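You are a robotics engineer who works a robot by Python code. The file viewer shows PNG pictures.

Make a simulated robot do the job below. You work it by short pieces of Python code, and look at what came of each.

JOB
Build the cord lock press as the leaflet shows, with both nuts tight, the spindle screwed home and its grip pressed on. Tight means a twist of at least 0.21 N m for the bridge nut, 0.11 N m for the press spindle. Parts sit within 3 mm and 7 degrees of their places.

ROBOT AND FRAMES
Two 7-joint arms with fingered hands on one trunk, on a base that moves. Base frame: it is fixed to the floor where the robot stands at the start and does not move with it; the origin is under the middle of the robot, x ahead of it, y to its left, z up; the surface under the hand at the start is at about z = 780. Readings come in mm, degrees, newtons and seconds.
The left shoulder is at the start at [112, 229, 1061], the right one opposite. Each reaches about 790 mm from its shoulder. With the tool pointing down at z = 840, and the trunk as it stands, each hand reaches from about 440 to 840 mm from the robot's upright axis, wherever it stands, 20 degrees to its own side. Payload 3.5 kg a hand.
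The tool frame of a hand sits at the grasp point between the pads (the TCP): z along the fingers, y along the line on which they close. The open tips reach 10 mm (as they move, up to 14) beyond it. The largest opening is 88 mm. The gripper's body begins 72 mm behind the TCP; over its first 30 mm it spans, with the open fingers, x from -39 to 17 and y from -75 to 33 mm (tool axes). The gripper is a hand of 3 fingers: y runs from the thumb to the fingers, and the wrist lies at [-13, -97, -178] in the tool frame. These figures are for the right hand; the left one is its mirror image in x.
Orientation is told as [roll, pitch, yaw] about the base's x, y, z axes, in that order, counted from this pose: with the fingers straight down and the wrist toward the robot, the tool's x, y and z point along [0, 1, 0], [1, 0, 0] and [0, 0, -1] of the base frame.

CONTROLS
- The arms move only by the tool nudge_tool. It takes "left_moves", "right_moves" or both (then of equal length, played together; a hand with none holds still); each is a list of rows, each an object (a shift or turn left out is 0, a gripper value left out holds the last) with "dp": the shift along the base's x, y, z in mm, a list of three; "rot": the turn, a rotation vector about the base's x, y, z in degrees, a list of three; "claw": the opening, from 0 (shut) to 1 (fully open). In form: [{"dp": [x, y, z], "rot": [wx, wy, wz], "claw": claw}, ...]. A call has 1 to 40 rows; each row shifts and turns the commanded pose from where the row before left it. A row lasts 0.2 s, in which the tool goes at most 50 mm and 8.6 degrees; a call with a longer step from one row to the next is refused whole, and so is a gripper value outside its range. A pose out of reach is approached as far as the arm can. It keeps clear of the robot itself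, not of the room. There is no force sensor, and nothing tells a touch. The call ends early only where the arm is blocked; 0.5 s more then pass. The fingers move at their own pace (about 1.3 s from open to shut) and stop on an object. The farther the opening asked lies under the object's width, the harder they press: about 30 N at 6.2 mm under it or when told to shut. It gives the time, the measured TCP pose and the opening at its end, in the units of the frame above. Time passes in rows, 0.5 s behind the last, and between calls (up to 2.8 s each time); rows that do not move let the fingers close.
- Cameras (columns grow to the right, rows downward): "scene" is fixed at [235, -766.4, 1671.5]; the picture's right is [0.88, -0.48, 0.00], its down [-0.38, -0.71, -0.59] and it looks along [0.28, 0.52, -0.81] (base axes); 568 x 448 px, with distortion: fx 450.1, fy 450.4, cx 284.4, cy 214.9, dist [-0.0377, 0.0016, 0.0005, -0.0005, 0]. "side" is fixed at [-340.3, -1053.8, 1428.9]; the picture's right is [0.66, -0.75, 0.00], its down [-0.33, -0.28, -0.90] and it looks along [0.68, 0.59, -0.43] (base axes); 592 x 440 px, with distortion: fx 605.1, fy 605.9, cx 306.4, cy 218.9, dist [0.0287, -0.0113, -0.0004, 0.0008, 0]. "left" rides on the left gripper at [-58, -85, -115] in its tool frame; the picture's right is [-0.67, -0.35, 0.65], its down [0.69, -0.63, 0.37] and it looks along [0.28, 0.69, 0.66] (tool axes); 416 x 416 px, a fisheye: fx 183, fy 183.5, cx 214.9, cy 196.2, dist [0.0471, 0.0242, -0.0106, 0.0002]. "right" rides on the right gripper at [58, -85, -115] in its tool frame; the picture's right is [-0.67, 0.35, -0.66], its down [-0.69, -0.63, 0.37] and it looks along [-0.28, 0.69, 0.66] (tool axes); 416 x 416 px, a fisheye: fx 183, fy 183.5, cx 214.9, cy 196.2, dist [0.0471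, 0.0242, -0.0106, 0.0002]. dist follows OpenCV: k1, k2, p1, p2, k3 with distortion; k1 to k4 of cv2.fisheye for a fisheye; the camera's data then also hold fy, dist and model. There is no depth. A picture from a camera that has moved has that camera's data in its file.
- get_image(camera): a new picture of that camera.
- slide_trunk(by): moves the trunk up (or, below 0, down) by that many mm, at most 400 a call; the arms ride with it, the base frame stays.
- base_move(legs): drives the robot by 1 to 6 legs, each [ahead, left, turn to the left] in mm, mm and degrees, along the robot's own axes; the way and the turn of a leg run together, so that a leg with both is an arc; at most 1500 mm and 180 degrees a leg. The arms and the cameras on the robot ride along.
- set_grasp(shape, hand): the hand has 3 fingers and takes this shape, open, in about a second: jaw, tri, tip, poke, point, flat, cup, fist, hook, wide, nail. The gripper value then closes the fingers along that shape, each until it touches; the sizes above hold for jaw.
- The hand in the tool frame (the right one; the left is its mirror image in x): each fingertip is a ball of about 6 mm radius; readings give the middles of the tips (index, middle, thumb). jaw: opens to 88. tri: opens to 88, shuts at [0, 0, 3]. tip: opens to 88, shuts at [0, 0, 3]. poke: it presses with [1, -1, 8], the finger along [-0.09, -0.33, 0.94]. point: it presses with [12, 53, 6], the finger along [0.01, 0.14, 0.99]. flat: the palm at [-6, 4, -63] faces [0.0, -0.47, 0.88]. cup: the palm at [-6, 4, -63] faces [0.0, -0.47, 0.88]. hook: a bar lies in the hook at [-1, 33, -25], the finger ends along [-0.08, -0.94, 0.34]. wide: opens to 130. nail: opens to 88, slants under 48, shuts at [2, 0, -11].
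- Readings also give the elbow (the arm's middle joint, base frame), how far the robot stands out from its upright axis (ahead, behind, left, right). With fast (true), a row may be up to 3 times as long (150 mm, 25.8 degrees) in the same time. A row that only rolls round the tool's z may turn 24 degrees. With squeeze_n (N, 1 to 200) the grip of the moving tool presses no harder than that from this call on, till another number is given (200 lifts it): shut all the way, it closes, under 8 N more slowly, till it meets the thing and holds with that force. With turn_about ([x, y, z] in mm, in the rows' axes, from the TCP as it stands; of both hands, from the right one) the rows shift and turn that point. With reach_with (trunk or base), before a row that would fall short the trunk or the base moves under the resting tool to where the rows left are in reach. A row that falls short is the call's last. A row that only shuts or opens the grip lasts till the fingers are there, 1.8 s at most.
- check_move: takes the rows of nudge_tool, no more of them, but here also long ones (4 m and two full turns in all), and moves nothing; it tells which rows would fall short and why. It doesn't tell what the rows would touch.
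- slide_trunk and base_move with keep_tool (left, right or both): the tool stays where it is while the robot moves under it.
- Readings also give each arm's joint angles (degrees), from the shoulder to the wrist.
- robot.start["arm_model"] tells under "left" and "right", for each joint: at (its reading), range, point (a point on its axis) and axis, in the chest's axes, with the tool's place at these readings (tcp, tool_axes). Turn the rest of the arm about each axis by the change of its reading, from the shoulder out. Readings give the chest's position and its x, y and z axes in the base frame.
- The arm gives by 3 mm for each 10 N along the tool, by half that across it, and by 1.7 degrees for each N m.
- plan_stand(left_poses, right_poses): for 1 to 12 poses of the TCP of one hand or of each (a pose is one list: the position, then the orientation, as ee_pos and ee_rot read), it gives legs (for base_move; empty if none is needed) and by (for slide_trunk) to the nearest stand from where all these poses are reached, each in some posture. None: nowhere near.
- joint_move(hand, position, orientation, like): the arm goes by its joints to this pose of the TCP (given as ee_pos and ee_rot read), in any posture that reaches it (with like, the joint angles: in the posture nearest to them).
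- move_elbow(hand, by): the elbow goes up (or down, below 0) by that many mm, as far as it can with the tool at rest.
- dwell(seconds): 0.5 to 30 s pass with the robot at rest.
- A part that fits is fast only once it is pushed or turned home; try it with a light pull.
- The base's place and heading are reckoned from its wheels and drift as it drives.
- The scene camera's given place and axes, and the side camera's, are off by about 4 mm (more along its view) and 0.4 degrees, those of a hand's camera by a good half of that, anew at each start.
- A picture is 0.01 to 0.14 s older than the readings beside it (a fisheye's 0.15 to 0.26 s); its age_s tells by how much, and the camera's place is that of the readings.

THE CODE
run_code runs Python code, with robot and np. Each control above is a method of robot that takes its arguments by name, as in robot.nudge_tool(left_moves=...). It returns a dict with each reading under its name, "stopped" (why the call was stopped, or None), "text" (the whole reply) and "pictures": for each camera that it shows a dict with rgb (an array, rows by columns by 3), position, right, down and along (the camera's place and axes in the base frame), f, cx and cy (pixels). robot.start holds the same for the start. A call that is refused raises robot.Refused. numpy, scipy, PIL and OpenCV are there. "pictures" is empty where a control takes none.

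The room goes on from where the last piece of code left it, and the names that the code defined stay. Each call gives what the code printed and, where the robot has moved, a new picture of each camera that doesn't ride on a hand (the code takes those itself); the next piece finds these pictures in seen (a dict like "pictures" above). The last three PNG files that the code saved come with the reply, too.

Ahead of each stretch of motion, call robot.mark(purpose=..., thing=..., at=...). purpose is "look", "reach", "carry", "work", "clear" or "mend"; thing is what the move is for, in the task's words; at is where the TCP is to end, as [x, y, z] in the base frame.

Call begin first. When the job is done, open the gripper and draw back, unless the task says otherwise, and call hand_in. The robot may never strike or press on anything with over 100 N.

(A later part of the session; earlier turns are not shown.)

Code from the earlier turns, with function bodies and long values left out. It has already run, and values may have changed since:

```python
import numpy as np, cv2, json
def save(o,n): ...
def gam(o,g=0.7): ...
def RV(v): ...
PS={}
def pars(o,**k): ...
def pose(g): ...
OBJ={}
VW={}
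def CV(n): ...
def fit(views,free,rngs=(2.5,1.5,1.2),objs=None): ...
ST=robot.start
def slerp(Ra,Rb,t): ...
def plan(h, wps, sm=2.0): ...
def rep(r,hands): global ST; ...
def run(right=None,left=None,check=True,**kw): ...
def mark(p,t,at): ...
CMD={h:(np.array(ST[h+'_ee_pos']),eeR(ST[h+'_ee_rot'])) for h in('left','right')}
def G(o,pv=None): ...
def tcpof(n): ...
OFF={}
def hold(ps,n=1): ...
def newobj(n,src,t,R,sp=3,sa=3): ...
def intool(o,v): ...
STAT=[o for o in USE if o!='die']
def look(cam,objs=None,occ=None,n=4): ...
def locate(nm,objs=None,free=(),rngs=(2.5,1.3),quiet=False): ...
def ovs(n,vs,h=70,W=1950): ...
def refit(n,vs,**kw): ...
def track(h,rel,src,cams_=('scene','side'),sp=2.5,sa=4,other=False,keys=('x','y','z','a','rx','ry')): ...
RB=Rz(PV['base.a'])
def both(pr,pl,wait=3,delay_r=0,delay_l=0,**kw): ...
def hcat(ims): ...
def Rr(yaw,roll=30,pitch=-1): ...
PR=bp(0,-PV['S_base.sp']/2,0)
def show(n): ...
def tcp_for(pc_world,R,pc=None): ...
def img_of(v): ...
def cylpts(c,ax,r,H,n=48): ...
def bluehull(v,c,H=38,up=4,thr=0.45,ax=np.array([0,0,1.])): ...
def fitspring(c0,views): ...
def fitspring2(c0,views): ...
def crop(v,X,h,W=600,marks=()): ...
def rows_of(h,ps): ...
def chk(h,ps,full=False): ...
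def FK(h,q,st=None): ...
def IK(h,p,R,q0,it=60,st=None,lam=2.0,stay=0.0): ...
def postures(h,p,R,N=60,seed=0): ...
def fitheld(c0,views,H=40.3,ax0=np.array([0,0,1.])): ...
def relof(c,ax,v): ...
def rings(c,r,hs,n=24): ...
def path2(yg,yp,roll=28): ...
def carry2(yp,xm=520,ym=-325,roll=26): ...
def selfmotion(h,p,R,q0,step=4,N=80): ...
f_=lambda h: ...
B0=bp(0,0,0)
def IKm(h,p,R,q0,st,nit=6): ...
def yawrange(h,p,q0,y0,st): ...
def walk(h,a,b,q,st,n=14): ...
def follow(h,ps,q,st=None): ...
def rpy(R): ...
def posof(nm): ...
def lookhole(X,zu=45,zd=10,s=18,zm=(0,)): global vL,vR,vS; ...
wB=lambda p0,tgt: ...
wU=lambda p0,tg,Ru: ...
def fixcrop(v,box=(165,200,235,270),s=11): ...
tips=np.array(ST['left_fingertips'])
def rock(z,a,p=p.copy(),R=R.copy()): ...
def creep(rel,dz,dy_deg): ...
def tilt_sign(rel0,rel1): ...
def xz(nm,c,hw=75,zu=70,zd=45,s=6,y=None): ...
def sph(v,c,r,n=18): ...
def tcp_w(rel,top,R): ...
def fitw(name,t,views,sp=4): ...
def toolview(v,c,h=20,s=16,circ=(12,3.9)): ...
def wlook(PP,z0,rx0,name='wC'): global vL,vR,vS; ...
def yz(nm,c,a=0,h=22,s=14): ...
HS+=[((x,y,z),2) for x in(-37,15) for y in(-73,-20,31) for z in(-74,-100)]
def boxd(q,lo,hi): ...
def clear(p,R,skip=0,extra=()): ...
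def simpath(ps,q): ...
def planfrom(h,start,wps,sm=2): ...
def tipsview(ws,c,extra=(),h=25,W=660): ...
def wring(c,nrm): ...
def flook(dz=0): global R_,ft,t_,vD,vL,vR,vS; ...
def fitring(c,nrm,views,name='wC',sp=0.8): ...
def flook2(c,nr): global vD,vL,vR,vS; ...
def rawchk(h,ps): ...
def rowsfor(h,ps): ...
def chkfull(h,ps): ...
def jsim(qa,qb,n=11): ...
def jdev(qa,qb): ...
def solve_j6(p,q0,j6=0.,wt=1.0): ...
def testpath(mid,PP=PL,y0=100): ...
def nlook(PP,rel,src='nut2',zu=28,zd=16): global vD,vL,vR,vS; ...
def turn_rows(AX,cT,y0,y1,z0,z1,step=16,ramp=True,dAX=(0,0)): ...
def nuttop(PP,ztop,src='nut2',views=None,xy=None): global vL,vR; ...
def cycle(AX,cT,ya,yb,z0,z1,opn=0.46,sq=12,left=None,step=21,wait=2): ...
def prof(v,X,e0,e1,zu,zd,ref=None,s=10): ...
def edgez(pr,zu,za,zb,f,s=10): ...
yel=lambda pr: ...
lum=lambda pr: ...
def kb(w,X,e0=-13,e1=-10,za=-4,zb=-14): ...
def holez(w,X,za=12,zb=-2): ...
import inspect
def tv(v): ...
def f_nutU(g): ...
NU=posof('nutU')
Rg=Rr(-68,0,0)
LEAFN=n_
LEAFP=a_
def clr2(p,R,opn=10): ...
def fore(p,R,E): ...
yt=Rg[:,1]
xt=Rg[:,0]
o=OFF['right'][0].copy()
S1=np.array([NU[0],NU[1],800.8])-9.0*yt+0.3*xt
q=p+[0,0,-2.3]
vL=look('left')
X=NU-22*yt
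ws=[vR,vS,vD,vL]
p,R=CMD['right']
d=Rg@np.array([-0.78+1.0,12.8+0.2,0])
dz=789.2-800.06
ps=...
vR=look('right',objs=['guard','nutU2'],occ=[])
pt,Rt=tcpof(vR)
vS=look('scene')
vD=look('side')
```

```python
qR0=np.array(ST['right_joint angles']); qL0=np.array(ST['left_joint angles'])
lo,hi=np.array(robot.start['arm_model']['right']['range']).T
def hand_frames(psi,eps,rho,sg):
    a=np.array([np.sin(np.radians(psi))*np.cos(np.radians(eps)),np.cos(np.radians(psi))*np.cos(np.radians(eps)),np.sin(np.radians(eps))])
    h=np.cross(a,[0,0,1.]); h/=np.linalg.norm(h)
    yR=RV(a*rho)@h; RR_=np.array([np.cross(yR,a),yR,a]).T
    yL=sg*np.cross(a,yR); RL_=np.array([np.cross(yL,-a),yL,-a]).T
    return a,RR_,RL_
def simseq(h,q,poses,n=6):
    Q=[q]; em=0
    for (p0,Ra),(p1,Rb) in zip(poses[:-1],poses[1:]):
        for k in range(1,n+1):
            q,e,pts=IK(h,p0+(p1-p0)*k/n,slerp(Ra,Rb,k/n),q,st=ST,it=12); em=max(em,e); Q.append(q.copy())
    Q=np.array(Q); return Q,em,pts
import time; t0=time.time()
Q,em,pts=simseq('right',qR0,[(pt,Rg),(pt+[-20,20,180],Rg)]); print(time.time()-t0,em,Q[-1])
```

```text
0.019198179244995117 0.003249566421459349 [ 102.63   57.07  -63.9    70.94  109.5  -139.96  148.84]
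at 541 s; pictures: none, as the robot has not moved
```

```python
import itertools
def hsclear(h,p,R):
    best=1e9
    for c,r_ in HS:
        c=np.array(c,float); 
        if h=='left': c[0]*=-1
        X=p+R@c; q=RB.T@(X-B0)
        best=min(best,boxd(q,(-22,-90,0),(22,90,146))-r_,X[2]-800-r_,(X-LEAFP)@LEAFN-r_ if X[1]<-60 else 1e9)
    return best
res=[]; t0=time.time()
pL0,RL0=CMD['left']; lift=(np.array([675,-320,985.]),Rr(-40,0,0))
Ql,_,_=simseq('right',qR0,[(pt,Rg),lift]); qlift=Ql[-1]
for P_,psi,eps,rho in itertools.product([(520,-20,1050),(560,-20,1080),(520,40,1050),(580,40,1050),(600,-60,1100),(520,-80,1120)],(-20,0,25,45),(0,15,30),(-45,-20,0,25,45,70,90)):
    P_=np.array(P_,float); a,RR_,_=hand_frames(psi,eps,rho,1)
    cR=hsclear('right',P_,RR_)
    if cR<30: continue
    Q,em,ptsR=simseq('right',qlift,[lift,(P_,RR_)],n=8)
    if em>0.5: continue
    mR=np.minimum(Q-lo,hi-Q)[-3:].min(); tR=np.abs(np.diff(Q,axis=0)).sum()
    for sg in (1,-1):
        RL_=hand_frames(psi,eps,rho,sg)[2]
        cL=hsclear('left',P_,RL_)
        if cL<30: continue
        Q2,em2,ptsL=simseq('left',qL0,[(pL0,RL0),(P_+60*a,RL_),(P_,RL_)],n=6)
        if em2>0.5: continue
        Q3,em3,_=simseq('left',Q2[-1],[(P_,RL_),(PR+[0,0,175],Rr(-70,0,0))],n=8)
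        if em3>0.5: continue
        QQ=np.vstack([Q2,Q3]); mL=np.minimum(QQ-lo,hi-QQ).min(); tL=np.abs(np.diff(QQ,axis=0)).sum()
        res.append((tR+tL,round(mR),round(mL),tuple(P_),psi,eps,rho,sg,np.round(Q[-1]),np.round(Q2[-1]),round(cR),round(cL),np.round(ptsR[3]),np.round(ptsL[3])))
print(time.time()-t0,len(res))
for r_ in sorted([r for r in res if min(r[1],r[2])>=12],key=lambda x:x[0])[:16]: print(round(r_[0]),*[tuple(float(u) for u in x) if isinstance(x,tuple) else x for x in r_[1:]])
```

```text
58.944453954696655 360
585 40 23 (600.0, -60.0, 1100.0) 0 30 45 -1 [ 63.  51. -21. 104. 112. -38. 126.] [ 79.  31. -22.  94.  88. -52.  43.] 65 158 [ 336. -413.  924.] [399. 304. 940.]
617 38 23 (600.0, -60.0, 1100.0) 0 15 45 -1 [ 71.  56. -24. 103. 112. -52. 134.] [ 70.  24. -17.  96.  86. -40.  35.] 94 157 [ 346. -423.  969.] [380. 285. 889.]
643 20 23 (600.0, -60.0, 1100.0) 0 30 70 -1 [ 71.  54. -26.  95. 139. -55. 134.] [ 85.  37. -30.  99.  77. -61.  88.] 71 159 [ 350. -415.  961.] [405. 323. 982.]
650 28 22 (600.0, -60.0, 1100.0) -20 30 25 -1 [ 63.  39. -13.  91. 136. -53.  89.] [ 74.  28. -21. 103.  63. -49.  44.] 45 157 [ 350. -367.  893.] [390. 296. 913.]
660 33 23 (600.0, -60.0, 1100.0) 0 0 45 -1 [ 80.  59. -29. 100. 114. -67. 139.] [ 64.  14. -12.  95.  93. -30.  18.] 114 140 [ 357. -420. 1012.] [355. 249. 846.]
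662 36 23 (600.0, -60.0, 1100.0) 0 30 25 -1 [ 58.  46. -18. 108.  89. -27. 120.] [ 78.  25. -15.  87. 107. -56.   6.] 38 158 [ 328. -400.  892.] [398. 280. 925.]
676 30 23 (560.0, -20.0, 1080.0) 0 30 45 -1 [ 61.  49. -25. 114.  91. -33. 141.] [ 70.  38. -19. 108.  88. -52.  48.] 44 149 [ 332. -409.  909.] [373. 351. 916.]
691 16 24 (600.0, -60.0, 1100.0) -20 30 45 -1 [ 70.  45. -20.  84. 148. -66. 105.] [ 78.  31. -26. 108.  51. -61.  83.] 77 157 [ 364. -380.  934.] [397. 303. 934.]
700 25 23 (560.0, -20.0, 1080.0) 0 15 45 -1 [ 69.  55. -27. 114.  96. -48. 147.] [ 61.  29. -15. 108.  85. -40.  40.] 58 148 [ 344. -419.  956.] [351. 328. 862.]
702 23 24 (600.0, -60.0, 1100.0) 0 15 70 -1 [ 80.  58. -31.  93. 136. -66. 144.] [ 75.  31. -24. 102.  67. -49.  87.] 89 158 [ 358. -418. 1007.] [390. 311. 923.]
707 31 22 (600.0, -60.0, 1100.0) -20 15 25 -1 [ 69.  45. -17.  89. 133. -62.  93.] [ 65.  18. -16. 104.  57. -34.  32.] 90 153 [ 361. -384.  934.] [363. 267. 858.]
715 30 23 (580.0, 40.0, 1050.0) 0 30 70 -1 [ 69.  40. -31.  99. 115. -45. 142.] [ 68.  51. -22. 111.  86. -56.  78.] 38 174 [ 368. -358.  916.] [350. 410. 942.]
715 26 24 (560.0, -20.0, 1080.0) 0 30 70 -1 [ 67.  53. -28. 106. 126. -45. 141.] [ 77.  45. -27. 112.  77. -61.  93.] 45 150 [ 345. -414.  944.] [381. 371. 962.]
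718 17 23 (520.0, -80.0, 1120.0) 0 30 25 -1 [ 51.  58. -15. 127.  70. -25. 148.] [ 76.  28. -19. 106.  91. -52.  29.] 77 162 [ 287. -456.  915.] [394. 295. 921.]
723 21 23 (520.0, -80.0, 1120.0) 0 30 45 -1 [ 58.  68. -21. 123. 107. -26. 137.] [ 79.  33. -24. 112.  75. -56.  68.] 76 163 [ 287. -477.  969.] [398. 313. 945.]
724 36 23 (600.0, -60.0, 1100.0) 0 15 25 -1 [ 64.  52. -20. 108.  93. -41. 124.] [ 70.  17.  -9.  87. 111. -48.  -7.] 84 156 [ 337. -418.  934.] [378. 253. 878.]
at 541 s; pictures: none, as the robot has not moved
```

```python
p,R=CMD['right']
p1=p+R@np.array([1.2,0,0])+[0,0,0.3]
run(right=[[p1,R,None],[p1,R,0.0]],squeeze_n=11)
mark('mend','right bridge nut',[595,-50,1080])
run(right=hold([[p1+[-0.1*dz,0.1*dz,dz],R,None] for dz in (3,8,16,25,32)],2))
rel=(np.array([-0.8,-0.3,-8.6]),R.T@np.eye(3))
STs=STAT[:]; STAT[:]=['guard']
n,vs,rel=track('right',rel,'nutU',sp=1.5,sa=4,keys=('x','y','z','rx','ry'),other=False)
STAT[:]=STs
save(gam(ovs(n,vs,30),.7),'a.png')
```

```text
t 541.5 right [692.5, -336.6, 790.4] [0.1, 0.2, -67.9] err [-1.65  0.63 -0.44] [ 0.22 -0.02  0.1 ] w 28.8 [[7.7, 19.3, 3.8], [-7.9, 19.9, 3.5], [0.2, -23.0, 3.4]]
t 543.0 right [689.4, -333.0, 821.5] [0.0, 0.2, -67.9] err [-1.55  1.03 -1.34] [0.19 0.08 0.1 ] w 25.0 [[7.0, 18.0, 2.5], [-6.4, 16.7, 3.5], [0.0, -18.7, 3.0]]
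{'right485': (12, 0.05)}
right485 res [-1.18  1.88 -0.1   0.06  0.03  0.02] true [ 688.99 -331.31  821.28] off [-1.96  2.72 -1.55] [0.25 0.07 0.1 ]
{'right485': (52, 0.29), 'scene486': (53, 0.33), 'side487': (51, 0.22)}
nutU_485 {'x': 690.16, 'y': -331.69, 'z': 829.92, 'a': 0.1, 'rx': 0.75, 'ry': 2.76}
in tool [ 0.95  0.76 -8.64] [  2.67  -1.16 -67.98] {'right485': 52, 'scene486': 53, 'side487': 51}
at 543 s; pictures: scene, side, a.png
```

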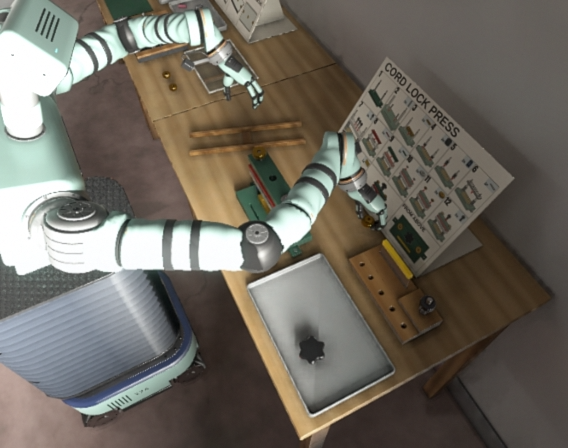

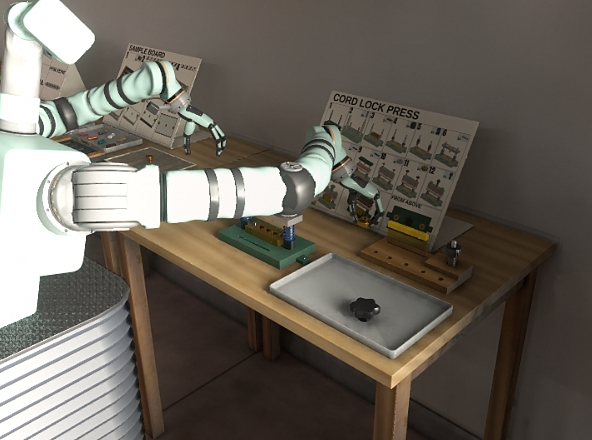

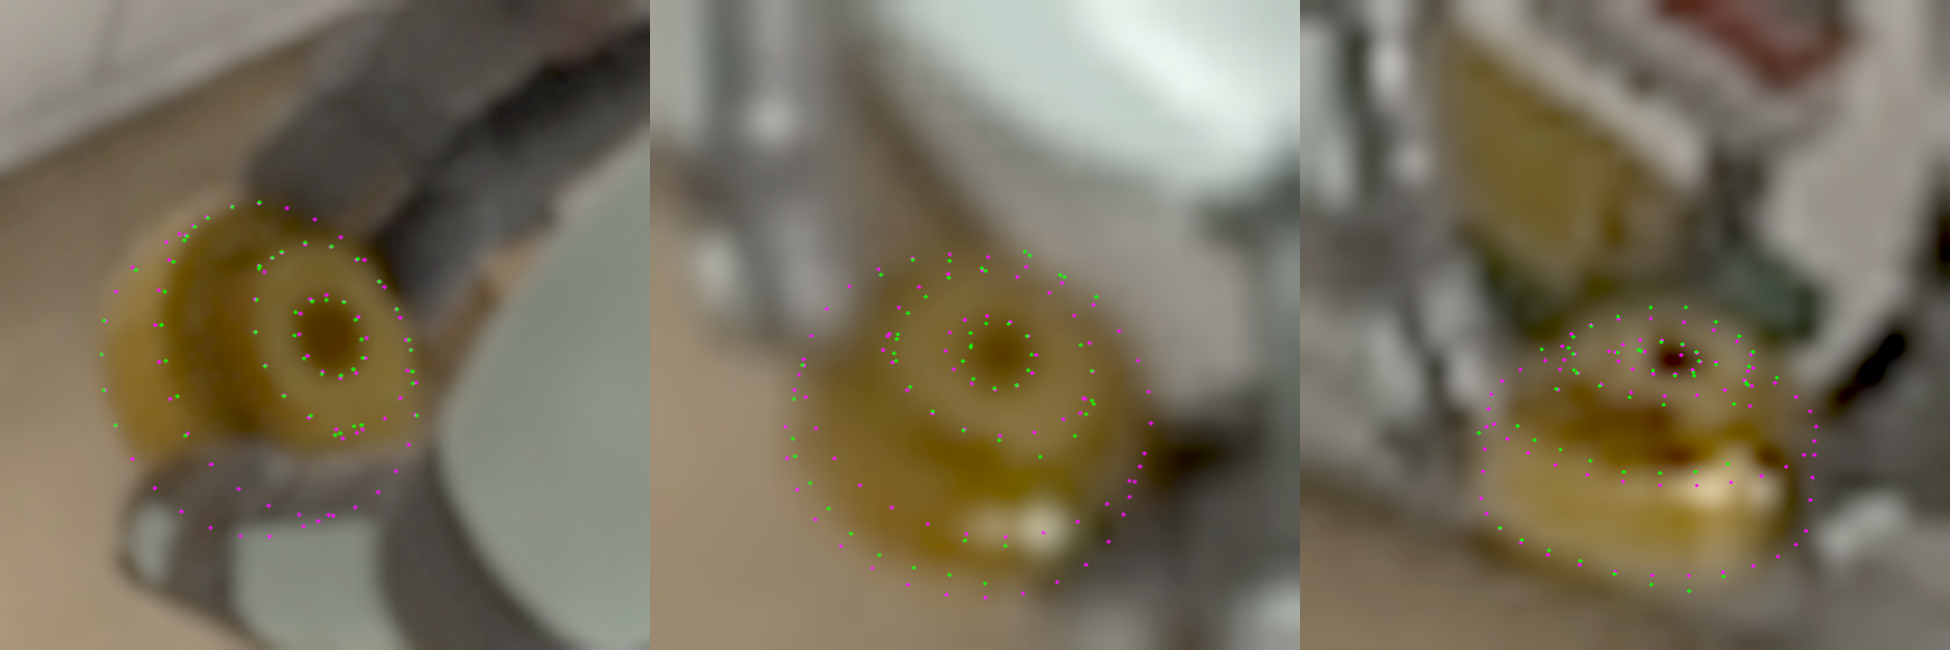

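```python
PH=np.array([595,-50,1080.]); aH,RRH,_=hand_frames(0,22,45,-1)
yL=RV(aH*-101)@RRH[:,1]; RLH=np.array([np.cross(yL,-aH),yL,-aH]).T
print(rpy(RRH),rpy(RLH),aH,RRH[:,1],yL)
p,R=CMD['right']
wR_=[(p+[-8,6,70],Rr(-62,0,0),18),(np.array([655,-290,1000.]),slerp(Rr(-55,0,0),RRH,0.25),26),(np.array([615,-170,1065.]),slerp(Rr(-55,0,0),RRH,0.7),26),(PH,RRH,20)]
psR=plan('right',wR_)
psL=plan('left',[(np.array([585,70,1040.]),slerp(CMD['left'][1],RLH,0.55),22,0.46),(PH+48*aH,RLH,18,0.46)])
print(len(psR),len(psL))
sp_=simpath(psR,np.array(ST['right_joint angles']))
for (a,b,c),s in list(zip(psR,sp_))[::2]: print(np.round(a),np.round(s[0]),round(hsclear('right',a,b)),fore(a,b,s[2][3]))
print(chkfull('right',psR)); print(chkfull('left',psL+plan('left',[(PH+48*aH,RLH,18)])[-1:]))
STs=STAT[:]; STAT[:]=['guard']
n,vs,rel2=track('right',rel,'nutU',sp=1.5,sa=4,keys=('x','y','z','rx','ry'),other=False)
STAT[:]=STs
```

```text
[119.74275605305836, 40.96652592722883, 20.53628109749444] [-54.15125910413184, -50.23462836496112, -29.046790865352268] [0.   0.93 0.37] [ 0.71  0.26 -0.66] [ 0.56 -0.31  0.77]
24 13
[ 690. -334.  828.] [  88.   52.  -64.   67.   87. -117.  138.] 23 72.5
[ 687. -331.  857.] [  90.   55.  -63.   70.   90. -120.  137.] 52 92.8
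[ 682. -326.  893.] [  92.   58.  -61.   74.   94. -123.  136.] 73 121.0
[ 671. -312.  937.] [  93.   63.  -55.   78.  102. -121.  133.] 92 164.2
[ 659. -295.  983.] [  94.   67.  -49.   80.  111. -118.  129.] 121 204.1
[ 648. -268. 1012.] [  92.   69.  -43.   82.  119. -112.  129.] 122 223.3
[ 636. -233. 1031.] [  87.   71.  -37.   85.  123. -102.  130.] 123 225.7
[ 625. -199. 1049.] [ 81.  71. -31.  90. 126. -91. 130.] 115 218.4
[ 614. -163. 1065.] [ 75.  69. -25.  95. 125. -79. 130.] 104 199.0
[ 608. -125. 1071.] [ 70.  64. -22.  99. 121. -68. 130.] 93 167.2
[ 601.  -87. 1075.] [ 66.  58. -21. 103. 114. -57. 131.] 79 130.1
[ 596.  -55. 1079.] [ 64.  51. -21. 105. 107. -48. 132.] 69 97.7
every row is in reach
right fingertips at the last pose, as now bent (base frame): [[611.0, -43.0, 1073.0], [600.0, -40.0, 1064.0], [579.0, -52.0, 1092.0]]
every row is in reach
left fingertips at the last pose, as now bent (base frame): [[610.0, -21.0, 1128.0], [623.0, -17.0, 1122.0], [573.0, 4.0, 1069.0]]
{'right488': (12, 0.05)}
right488 res [-1.18  1.87 -0.11  0.06  0.03  0.03] true [ 688.98 -331.32  821.28] off [-1.96  2.71 -1.56] [0.25 0.07 0.1 ]
{'right488': (51, 0.27), 'scene489': (52, 0.32), 'side490': (52, 0.28)}
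nutU_488 {'x': 690.23, 'y': -331.73, 'z': 829.92, 'a': 0.12, 'rx': 1.46, 'ry': 3.36}
in tool [ 1.01  0.81 -8.64] [  3.61  -0.9  -67.99] {'right488': 51, 'scene489': 52, 'side490': 52}
at 543 s; pictures: scene, side
```

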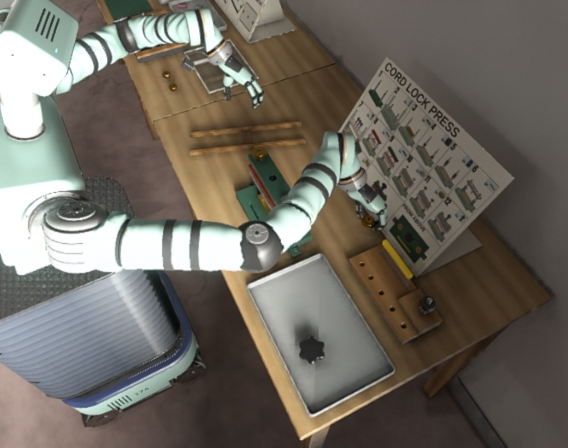

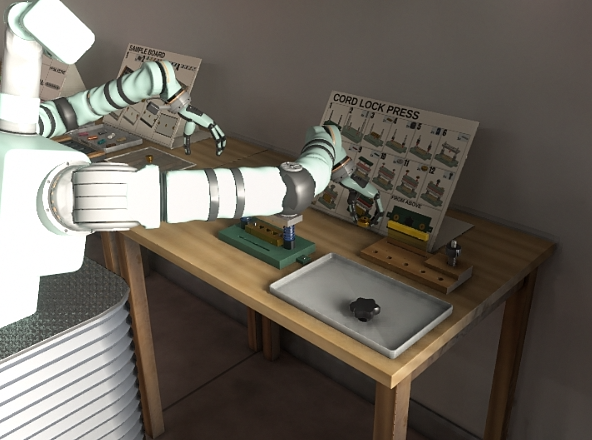

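```python
r=robot.set_grasp(shape='tri',hand='left'); rep(r,['left','right'])
STs=STAT[:]; STAT[:]=['guard']
n,vs,rel2=track('right',rel,'nutU',sp=1.5,sa=4,keys=('x','y','z','rx','ry'),other=False)
STAT[:]=STs
save(gam(ovs(n,vs,30),.7),'a.png')
```

```text
t 543.9 left [565.2, 71.2, 926.2] [0.0, 0.0, -49.9] err [-0.8  1.2  1.2] [0.  0.  0.1] w 85.1 [[-6.8, 47.4, 3.2], [7.1, 49.2, 3.7], [0.3, -50.1, 0.8]]
t 543.9 right [689.4, -333.0, 821.4] [0.0, 0.2, -67.9] err [-1.55  1.03 -1.44] [0.19 0.08 0.1 ] w 25.3 [[7.0, 18.0, 2.5], [-6.4, 16.7, 3.5], [0.0, -18.7, 3.0]]
{'right491': (12, 0.05)}
right491 res [-1.09  1.77 -0.06  0.06  0.04  0.01] true [ 689.12 -331.42  821.23] off [-1.83  2.61 -1.6 ] [0.25 0.07 0.07]
{'right491': (54, 0.27), 'scene492': (53, 0.35), 'side493': (50, 0.27)}
nutU_491 {'x': 690.28, 'y': -331.55, 'z': 829.99, 'a': 0.09, 'rx': 0.77, 'ry': 3.26}
in tool [ 1.03  0.51 -8.76] [  3.11  -1.43 -67.99] {'right491': 54, 'scene492': 53, 'side493': 50}
at 544 s; pictures: scene, side, a.png
```

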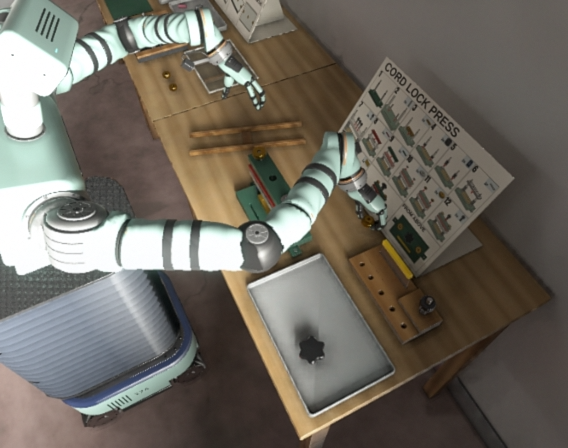

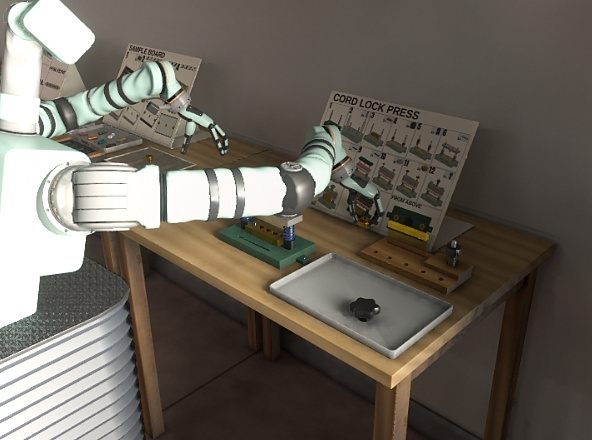

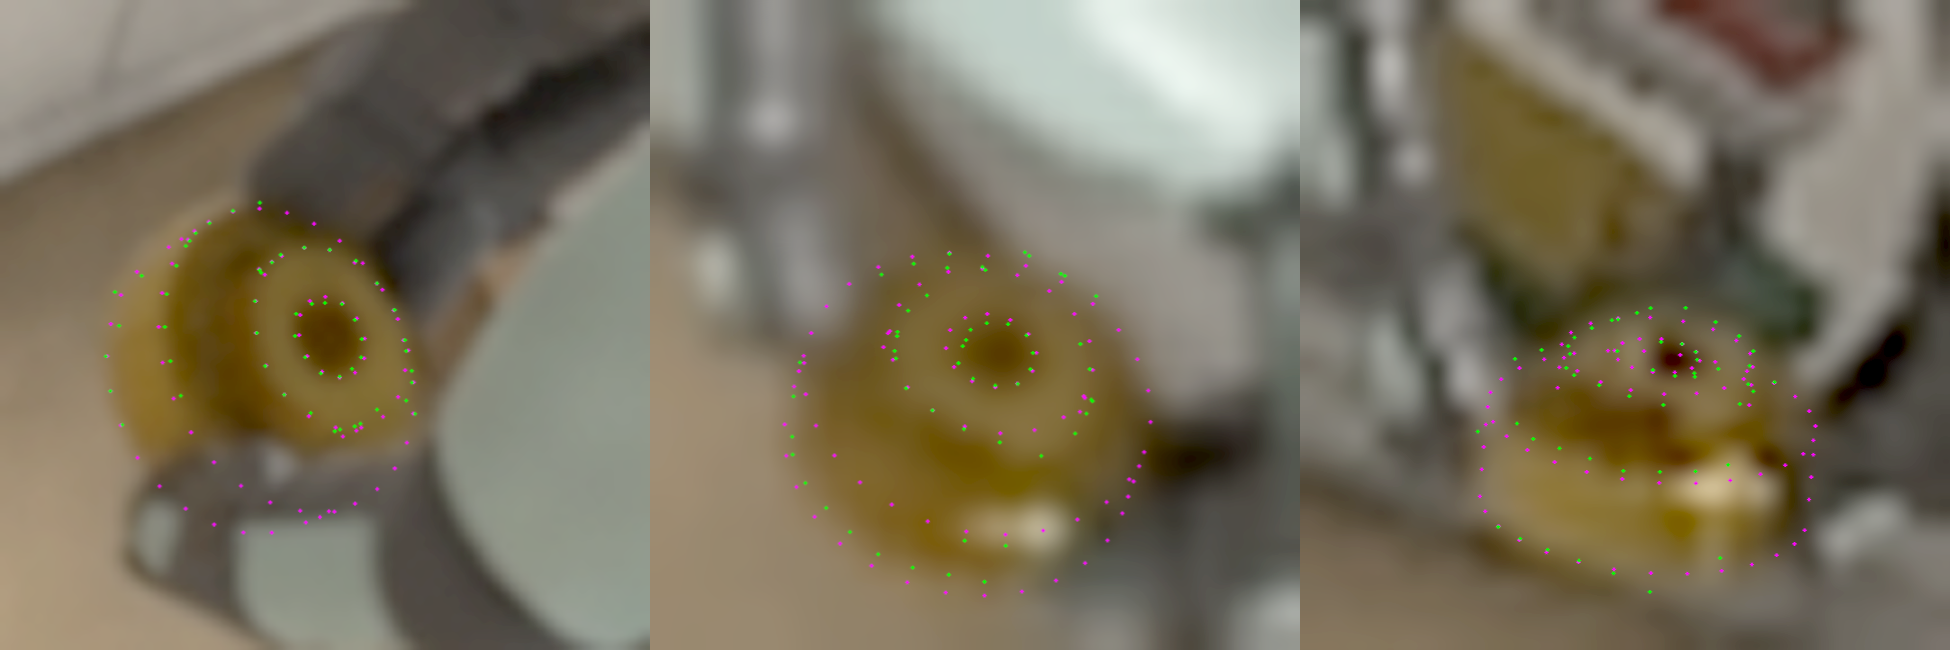

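```python
rel=rel2
both(psR,psL,wait=3,delay_l=len(psR)-len(psL))
print(ST['right_joint angles'],ST['left_joint angles'],ST['right_elbow'],ST['left_elbow'])
n,vs,rel2=track('right',rel,'nutU',sp=1.5,sa=4,keys=('x','y','z','rx','ry'),other=True)
vR,vS,vD,vL=vs
save(gam(ovs(n,vs,45),.7),'a.png')
save(hcat([cv2.resize(gam(img_of(w),.7),(832,832),interpolation=cv2.INTER_CUBIC) for w in (vR,vL)]),'b.png')
```

```text
t 549.5 right [592.6, -49.6, 1078.3] [119.6, 41.2, 20.2] err [-2.4  0.4 -1.7] [-0.18  0.18 -0.24] w 24.5 [[7.9, 18.5, 3.0], [-7.8, 16.6, 3.0], [0.0, -18.7, 3.0]]
t 549.5 left [592.7, -3.2, 1098.3] [-53.9, -50.2, -29.3] err [-2.3   2.3   0.32] [ 0.16 -0.05 -0.06] w 40.1 [[-7.3, 25.8, 2.8], [6.9, 26.5, 3.2], [-0.4, -27.0, 3.7]]
[64.7, 52.1, -22.6, 106.7, 104.9, -44.1, 133.6] [68.8, 30.8, -11.0, 96.3, 106.9, -50.1, 16.0] [336.3, -415.6, 931.0] [369.9, 324.1, 895.6]
{'right494': (10, 0.17)}
right494 res [-0.22  3.08  3.02  0.21 -0.17  0.25] true [ 592.83  -46.1  1081.74] off [-2.17  3.9   1.74] [ 0.01  0.02 -0.02]
{'left497': (236, 0.26)}
left497 res [ 0.1  -2.73  1.41 -0.07 -0.13 -0.21] true [ 592.83   -5.97 1099.99] off [-2.17 -0.48  2.01] [ 0.04 -0.14 -0.29]
{'right494': (48, 0.29), 'scene495': (41, 0.49), 'side496': (19, 0.34), 'left497': (16, 0.6)}
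nutU_494 {'x': 594.29, 'y': -54.49, 'z': 1079.25, 'a': -5.91, 'rx': 109.26, 'ry': 3.58}
in tool [ 1.62  0.45 -8.72] [ -4.62  -1.   -44.53] {'right494': 48, 'scene495': 41, 'side496': 19, 'left497': 16}
at 550 s; pictures: scene, side, a.png, b.png
```

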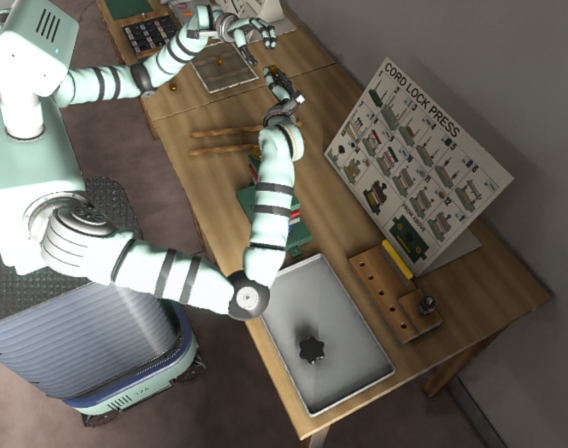

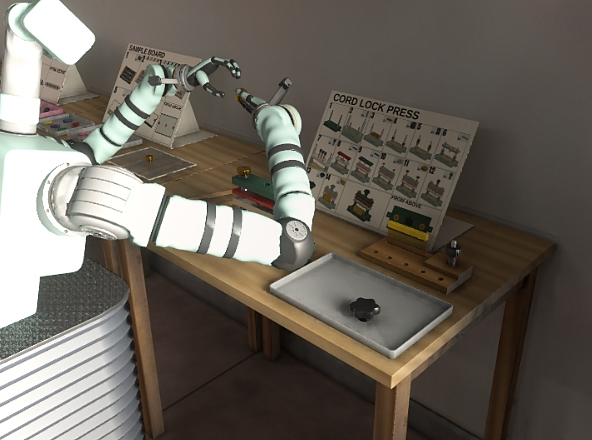

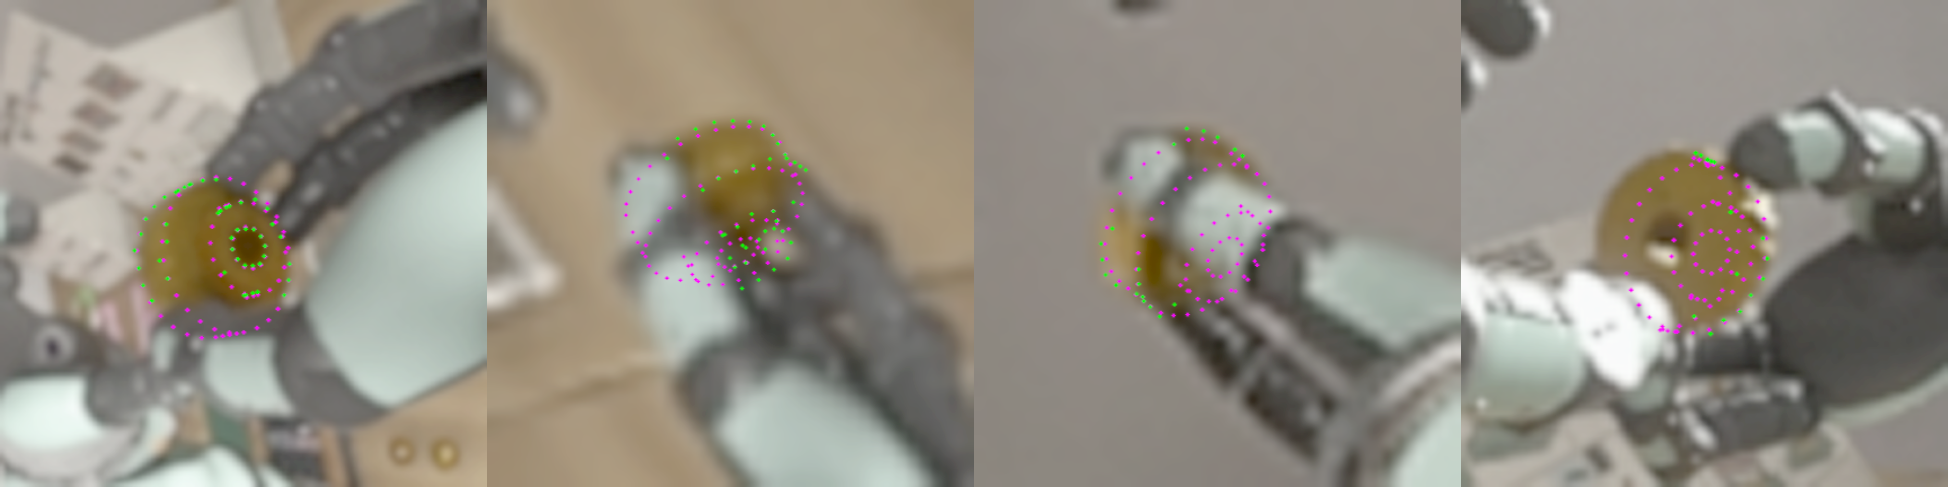

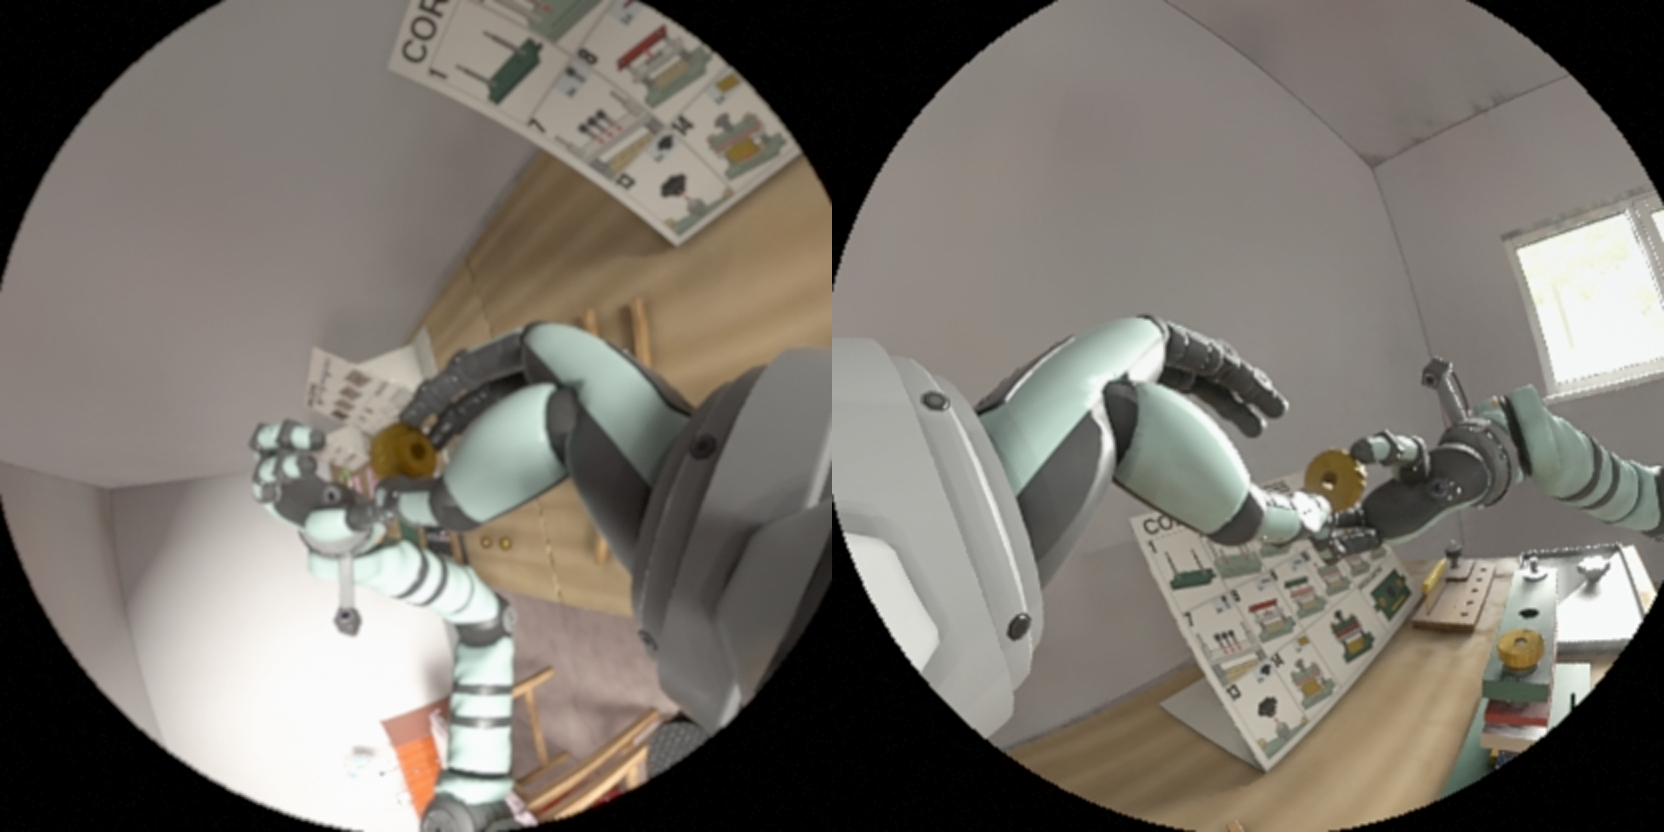

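```python
tU,RU=pose(G(n)); F=np.diag([1,-1,-1.])
tN=tU-15.05*RU[:,2]; RN=RU@F
def setpose(nm,src,t,Rm,sp=2,sa=3):
    ax=Rm[:,2]; w=np.cross([0,0,1.],ax); s=np.linalg.norm(w); rv=w/s*np.degrees(np.arctan2(s,ax[2])) if s>1e-9 else np.zeros(3)
    OBJ[nm]=OBJ[src]; pars(nm,x=(t[0],sp),y=(t[1],sp),z=(t[2],sp),a=(0,1e-3),rx=(rv[0],sa),ry=(rv[1],sa)); return nm
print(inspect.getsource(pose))
setpose('nN','nut2',tN,RN); print(pose(G('nN'))[1][:,2],RN[:,2])
VW[vL]['objs']=[o for o in VW[vL]['objs'] if o!=n]+['nN']; VW[vL]['meas'].pop(n,None)
fit([vL],['nN'],(2.5,1.5,1.0),['nN']); show('nN'); print(tN)
r_=intool('nN',vL); print('nut top in left tool',r_[0],r_[1][:,2])
def tips(h,v,dz=0):
    p,R=tcpof(v); return [p+R@(np.array(t)+[0,0,dz]) for t in VW[v]['st'][h+'_fingertips']]
TL_=np.array(tips('left',vL)); X=TL_.mean(0)
save(gam(ovs('nN',[vL],35),.7),'a.png')
save(hcat([crop(w,X,45,490,marks=[TL_]) for w in (vL,vR,vS,vD)]),'b.png')
```

```text
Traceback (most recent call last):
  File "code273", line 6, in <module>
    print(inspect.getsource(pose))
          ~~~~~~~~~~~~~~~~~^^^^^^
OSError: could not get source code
at 550 s; pictures: none, as the robot has not moved
```

```python
setpose('nN','nut2',tN,RN); print(pose(G('nN'))[1][:,2],RN[:,2])
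VW[vL]['objs']=[o for o in VW[vL]['objs'] if o!=n]+['nN']; VW[vL]['meas'].pop(n,None)
fit([vL],['nN'],(2.5,1.5,1.0),['nN']); show('nN'); print(tN)
r_=intool('nN',vL); print('nut top in left tool',r_[0],r_[1][:,2])
def tips(h,v,dz=0):
    p,R=tcpof(v); return [p+R@(np.array(t)+[0,0,dz]) for t in VW[v]['st'][h+'_fingertips']]
TL_=np.array(tips('left',vL)); X=TL_.mean(0)
save(gam(ovs('nN',[vL],35),.7),'a.png')
save(hcat([crop(w,X,45,490,marks=[TL_]) for w in (vL,vR,vS,vD)]),'b.png')
```

```text
[0.07 0.94 0.33] [0.07 0.94 0.33]
{'left497': (42, 0.22)}
nN {'x': 594.18, 'y': -40.14, 'z': 1084.83, 'a': 0.0, 'rx': -70.62, 'ry': -1.3}
[ 595.29  -40.33 1084.22]
nut top in left tool [ 1.92 -0.2  37.35] [ 0.01 -0.05 -1.  ]
at 550 s; pictures: a.png, b.png
```

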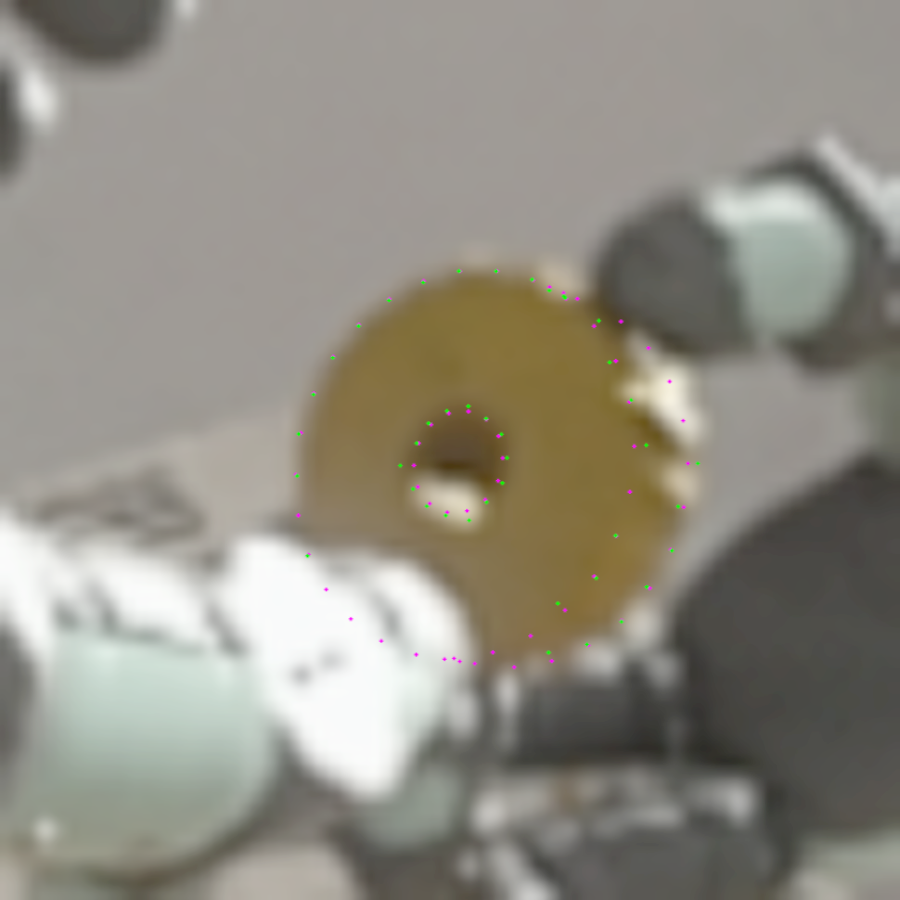

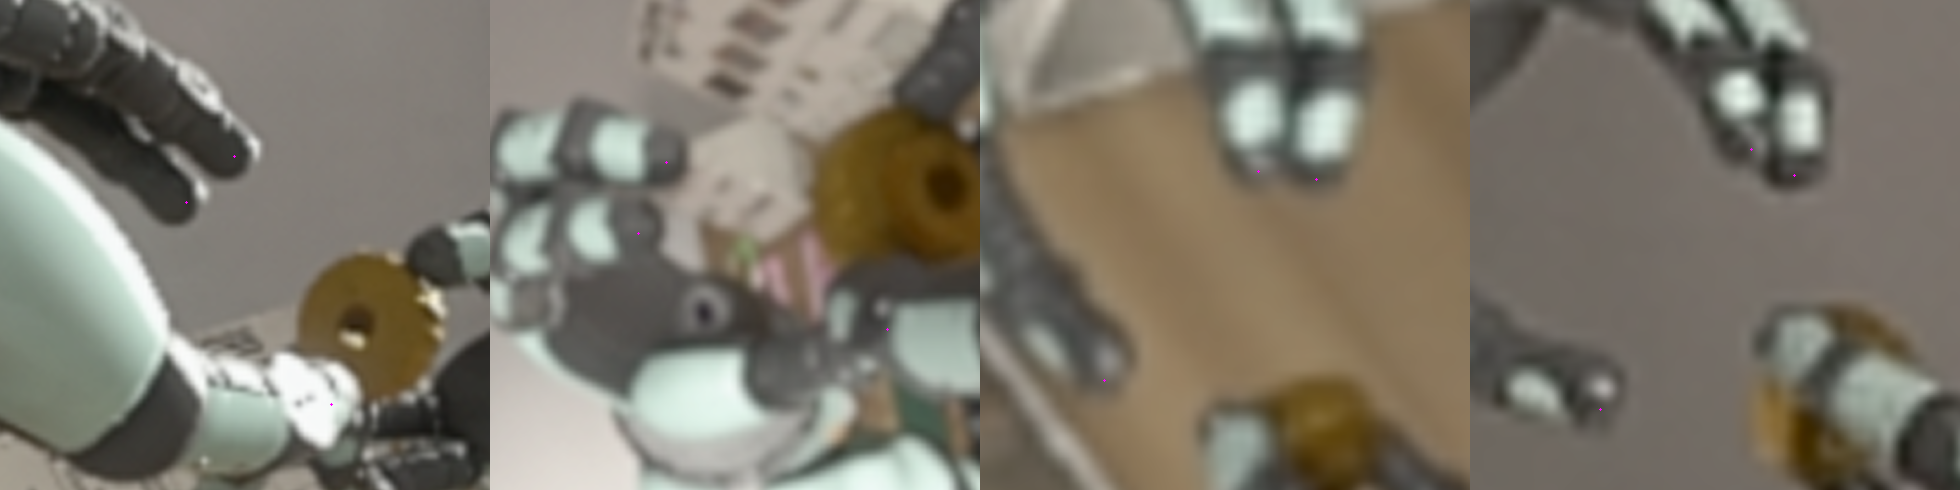

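```python
def ballpts(v,C,r=5.5):
    c=CV(v)['position']; out=[]
    for X in C:
        d=(X-c)/np.linalg.norm(X-c); u=np.cross(d,[0,0,1.]); u/=np.linalg.norm(u); w=np.cross(d,u)
        out+=[X+r*(np.cos(t)*u+np.sin(t)*w) for t in np.linspace(0,2*np.pi,20,endpoint=False)]
    return np.array(out)
TL_=np.array(tips('left',vL,-3)); TR_=np.array(tips('right',vR,-3)); X=(TL_.mean(0)+TR_.mean(0))/2
ims=[crop(w,X,52,900,marks=[ballpts(w,np.vstack([TL_,TR_]))]) for w in (vL,vR,vS,vD)]
save(hcat(ims[:2]),'a.png'); save(hcat(ims[2:]),'b.png')
```

```text
at 550 s; pictures: a.png, b.png
```

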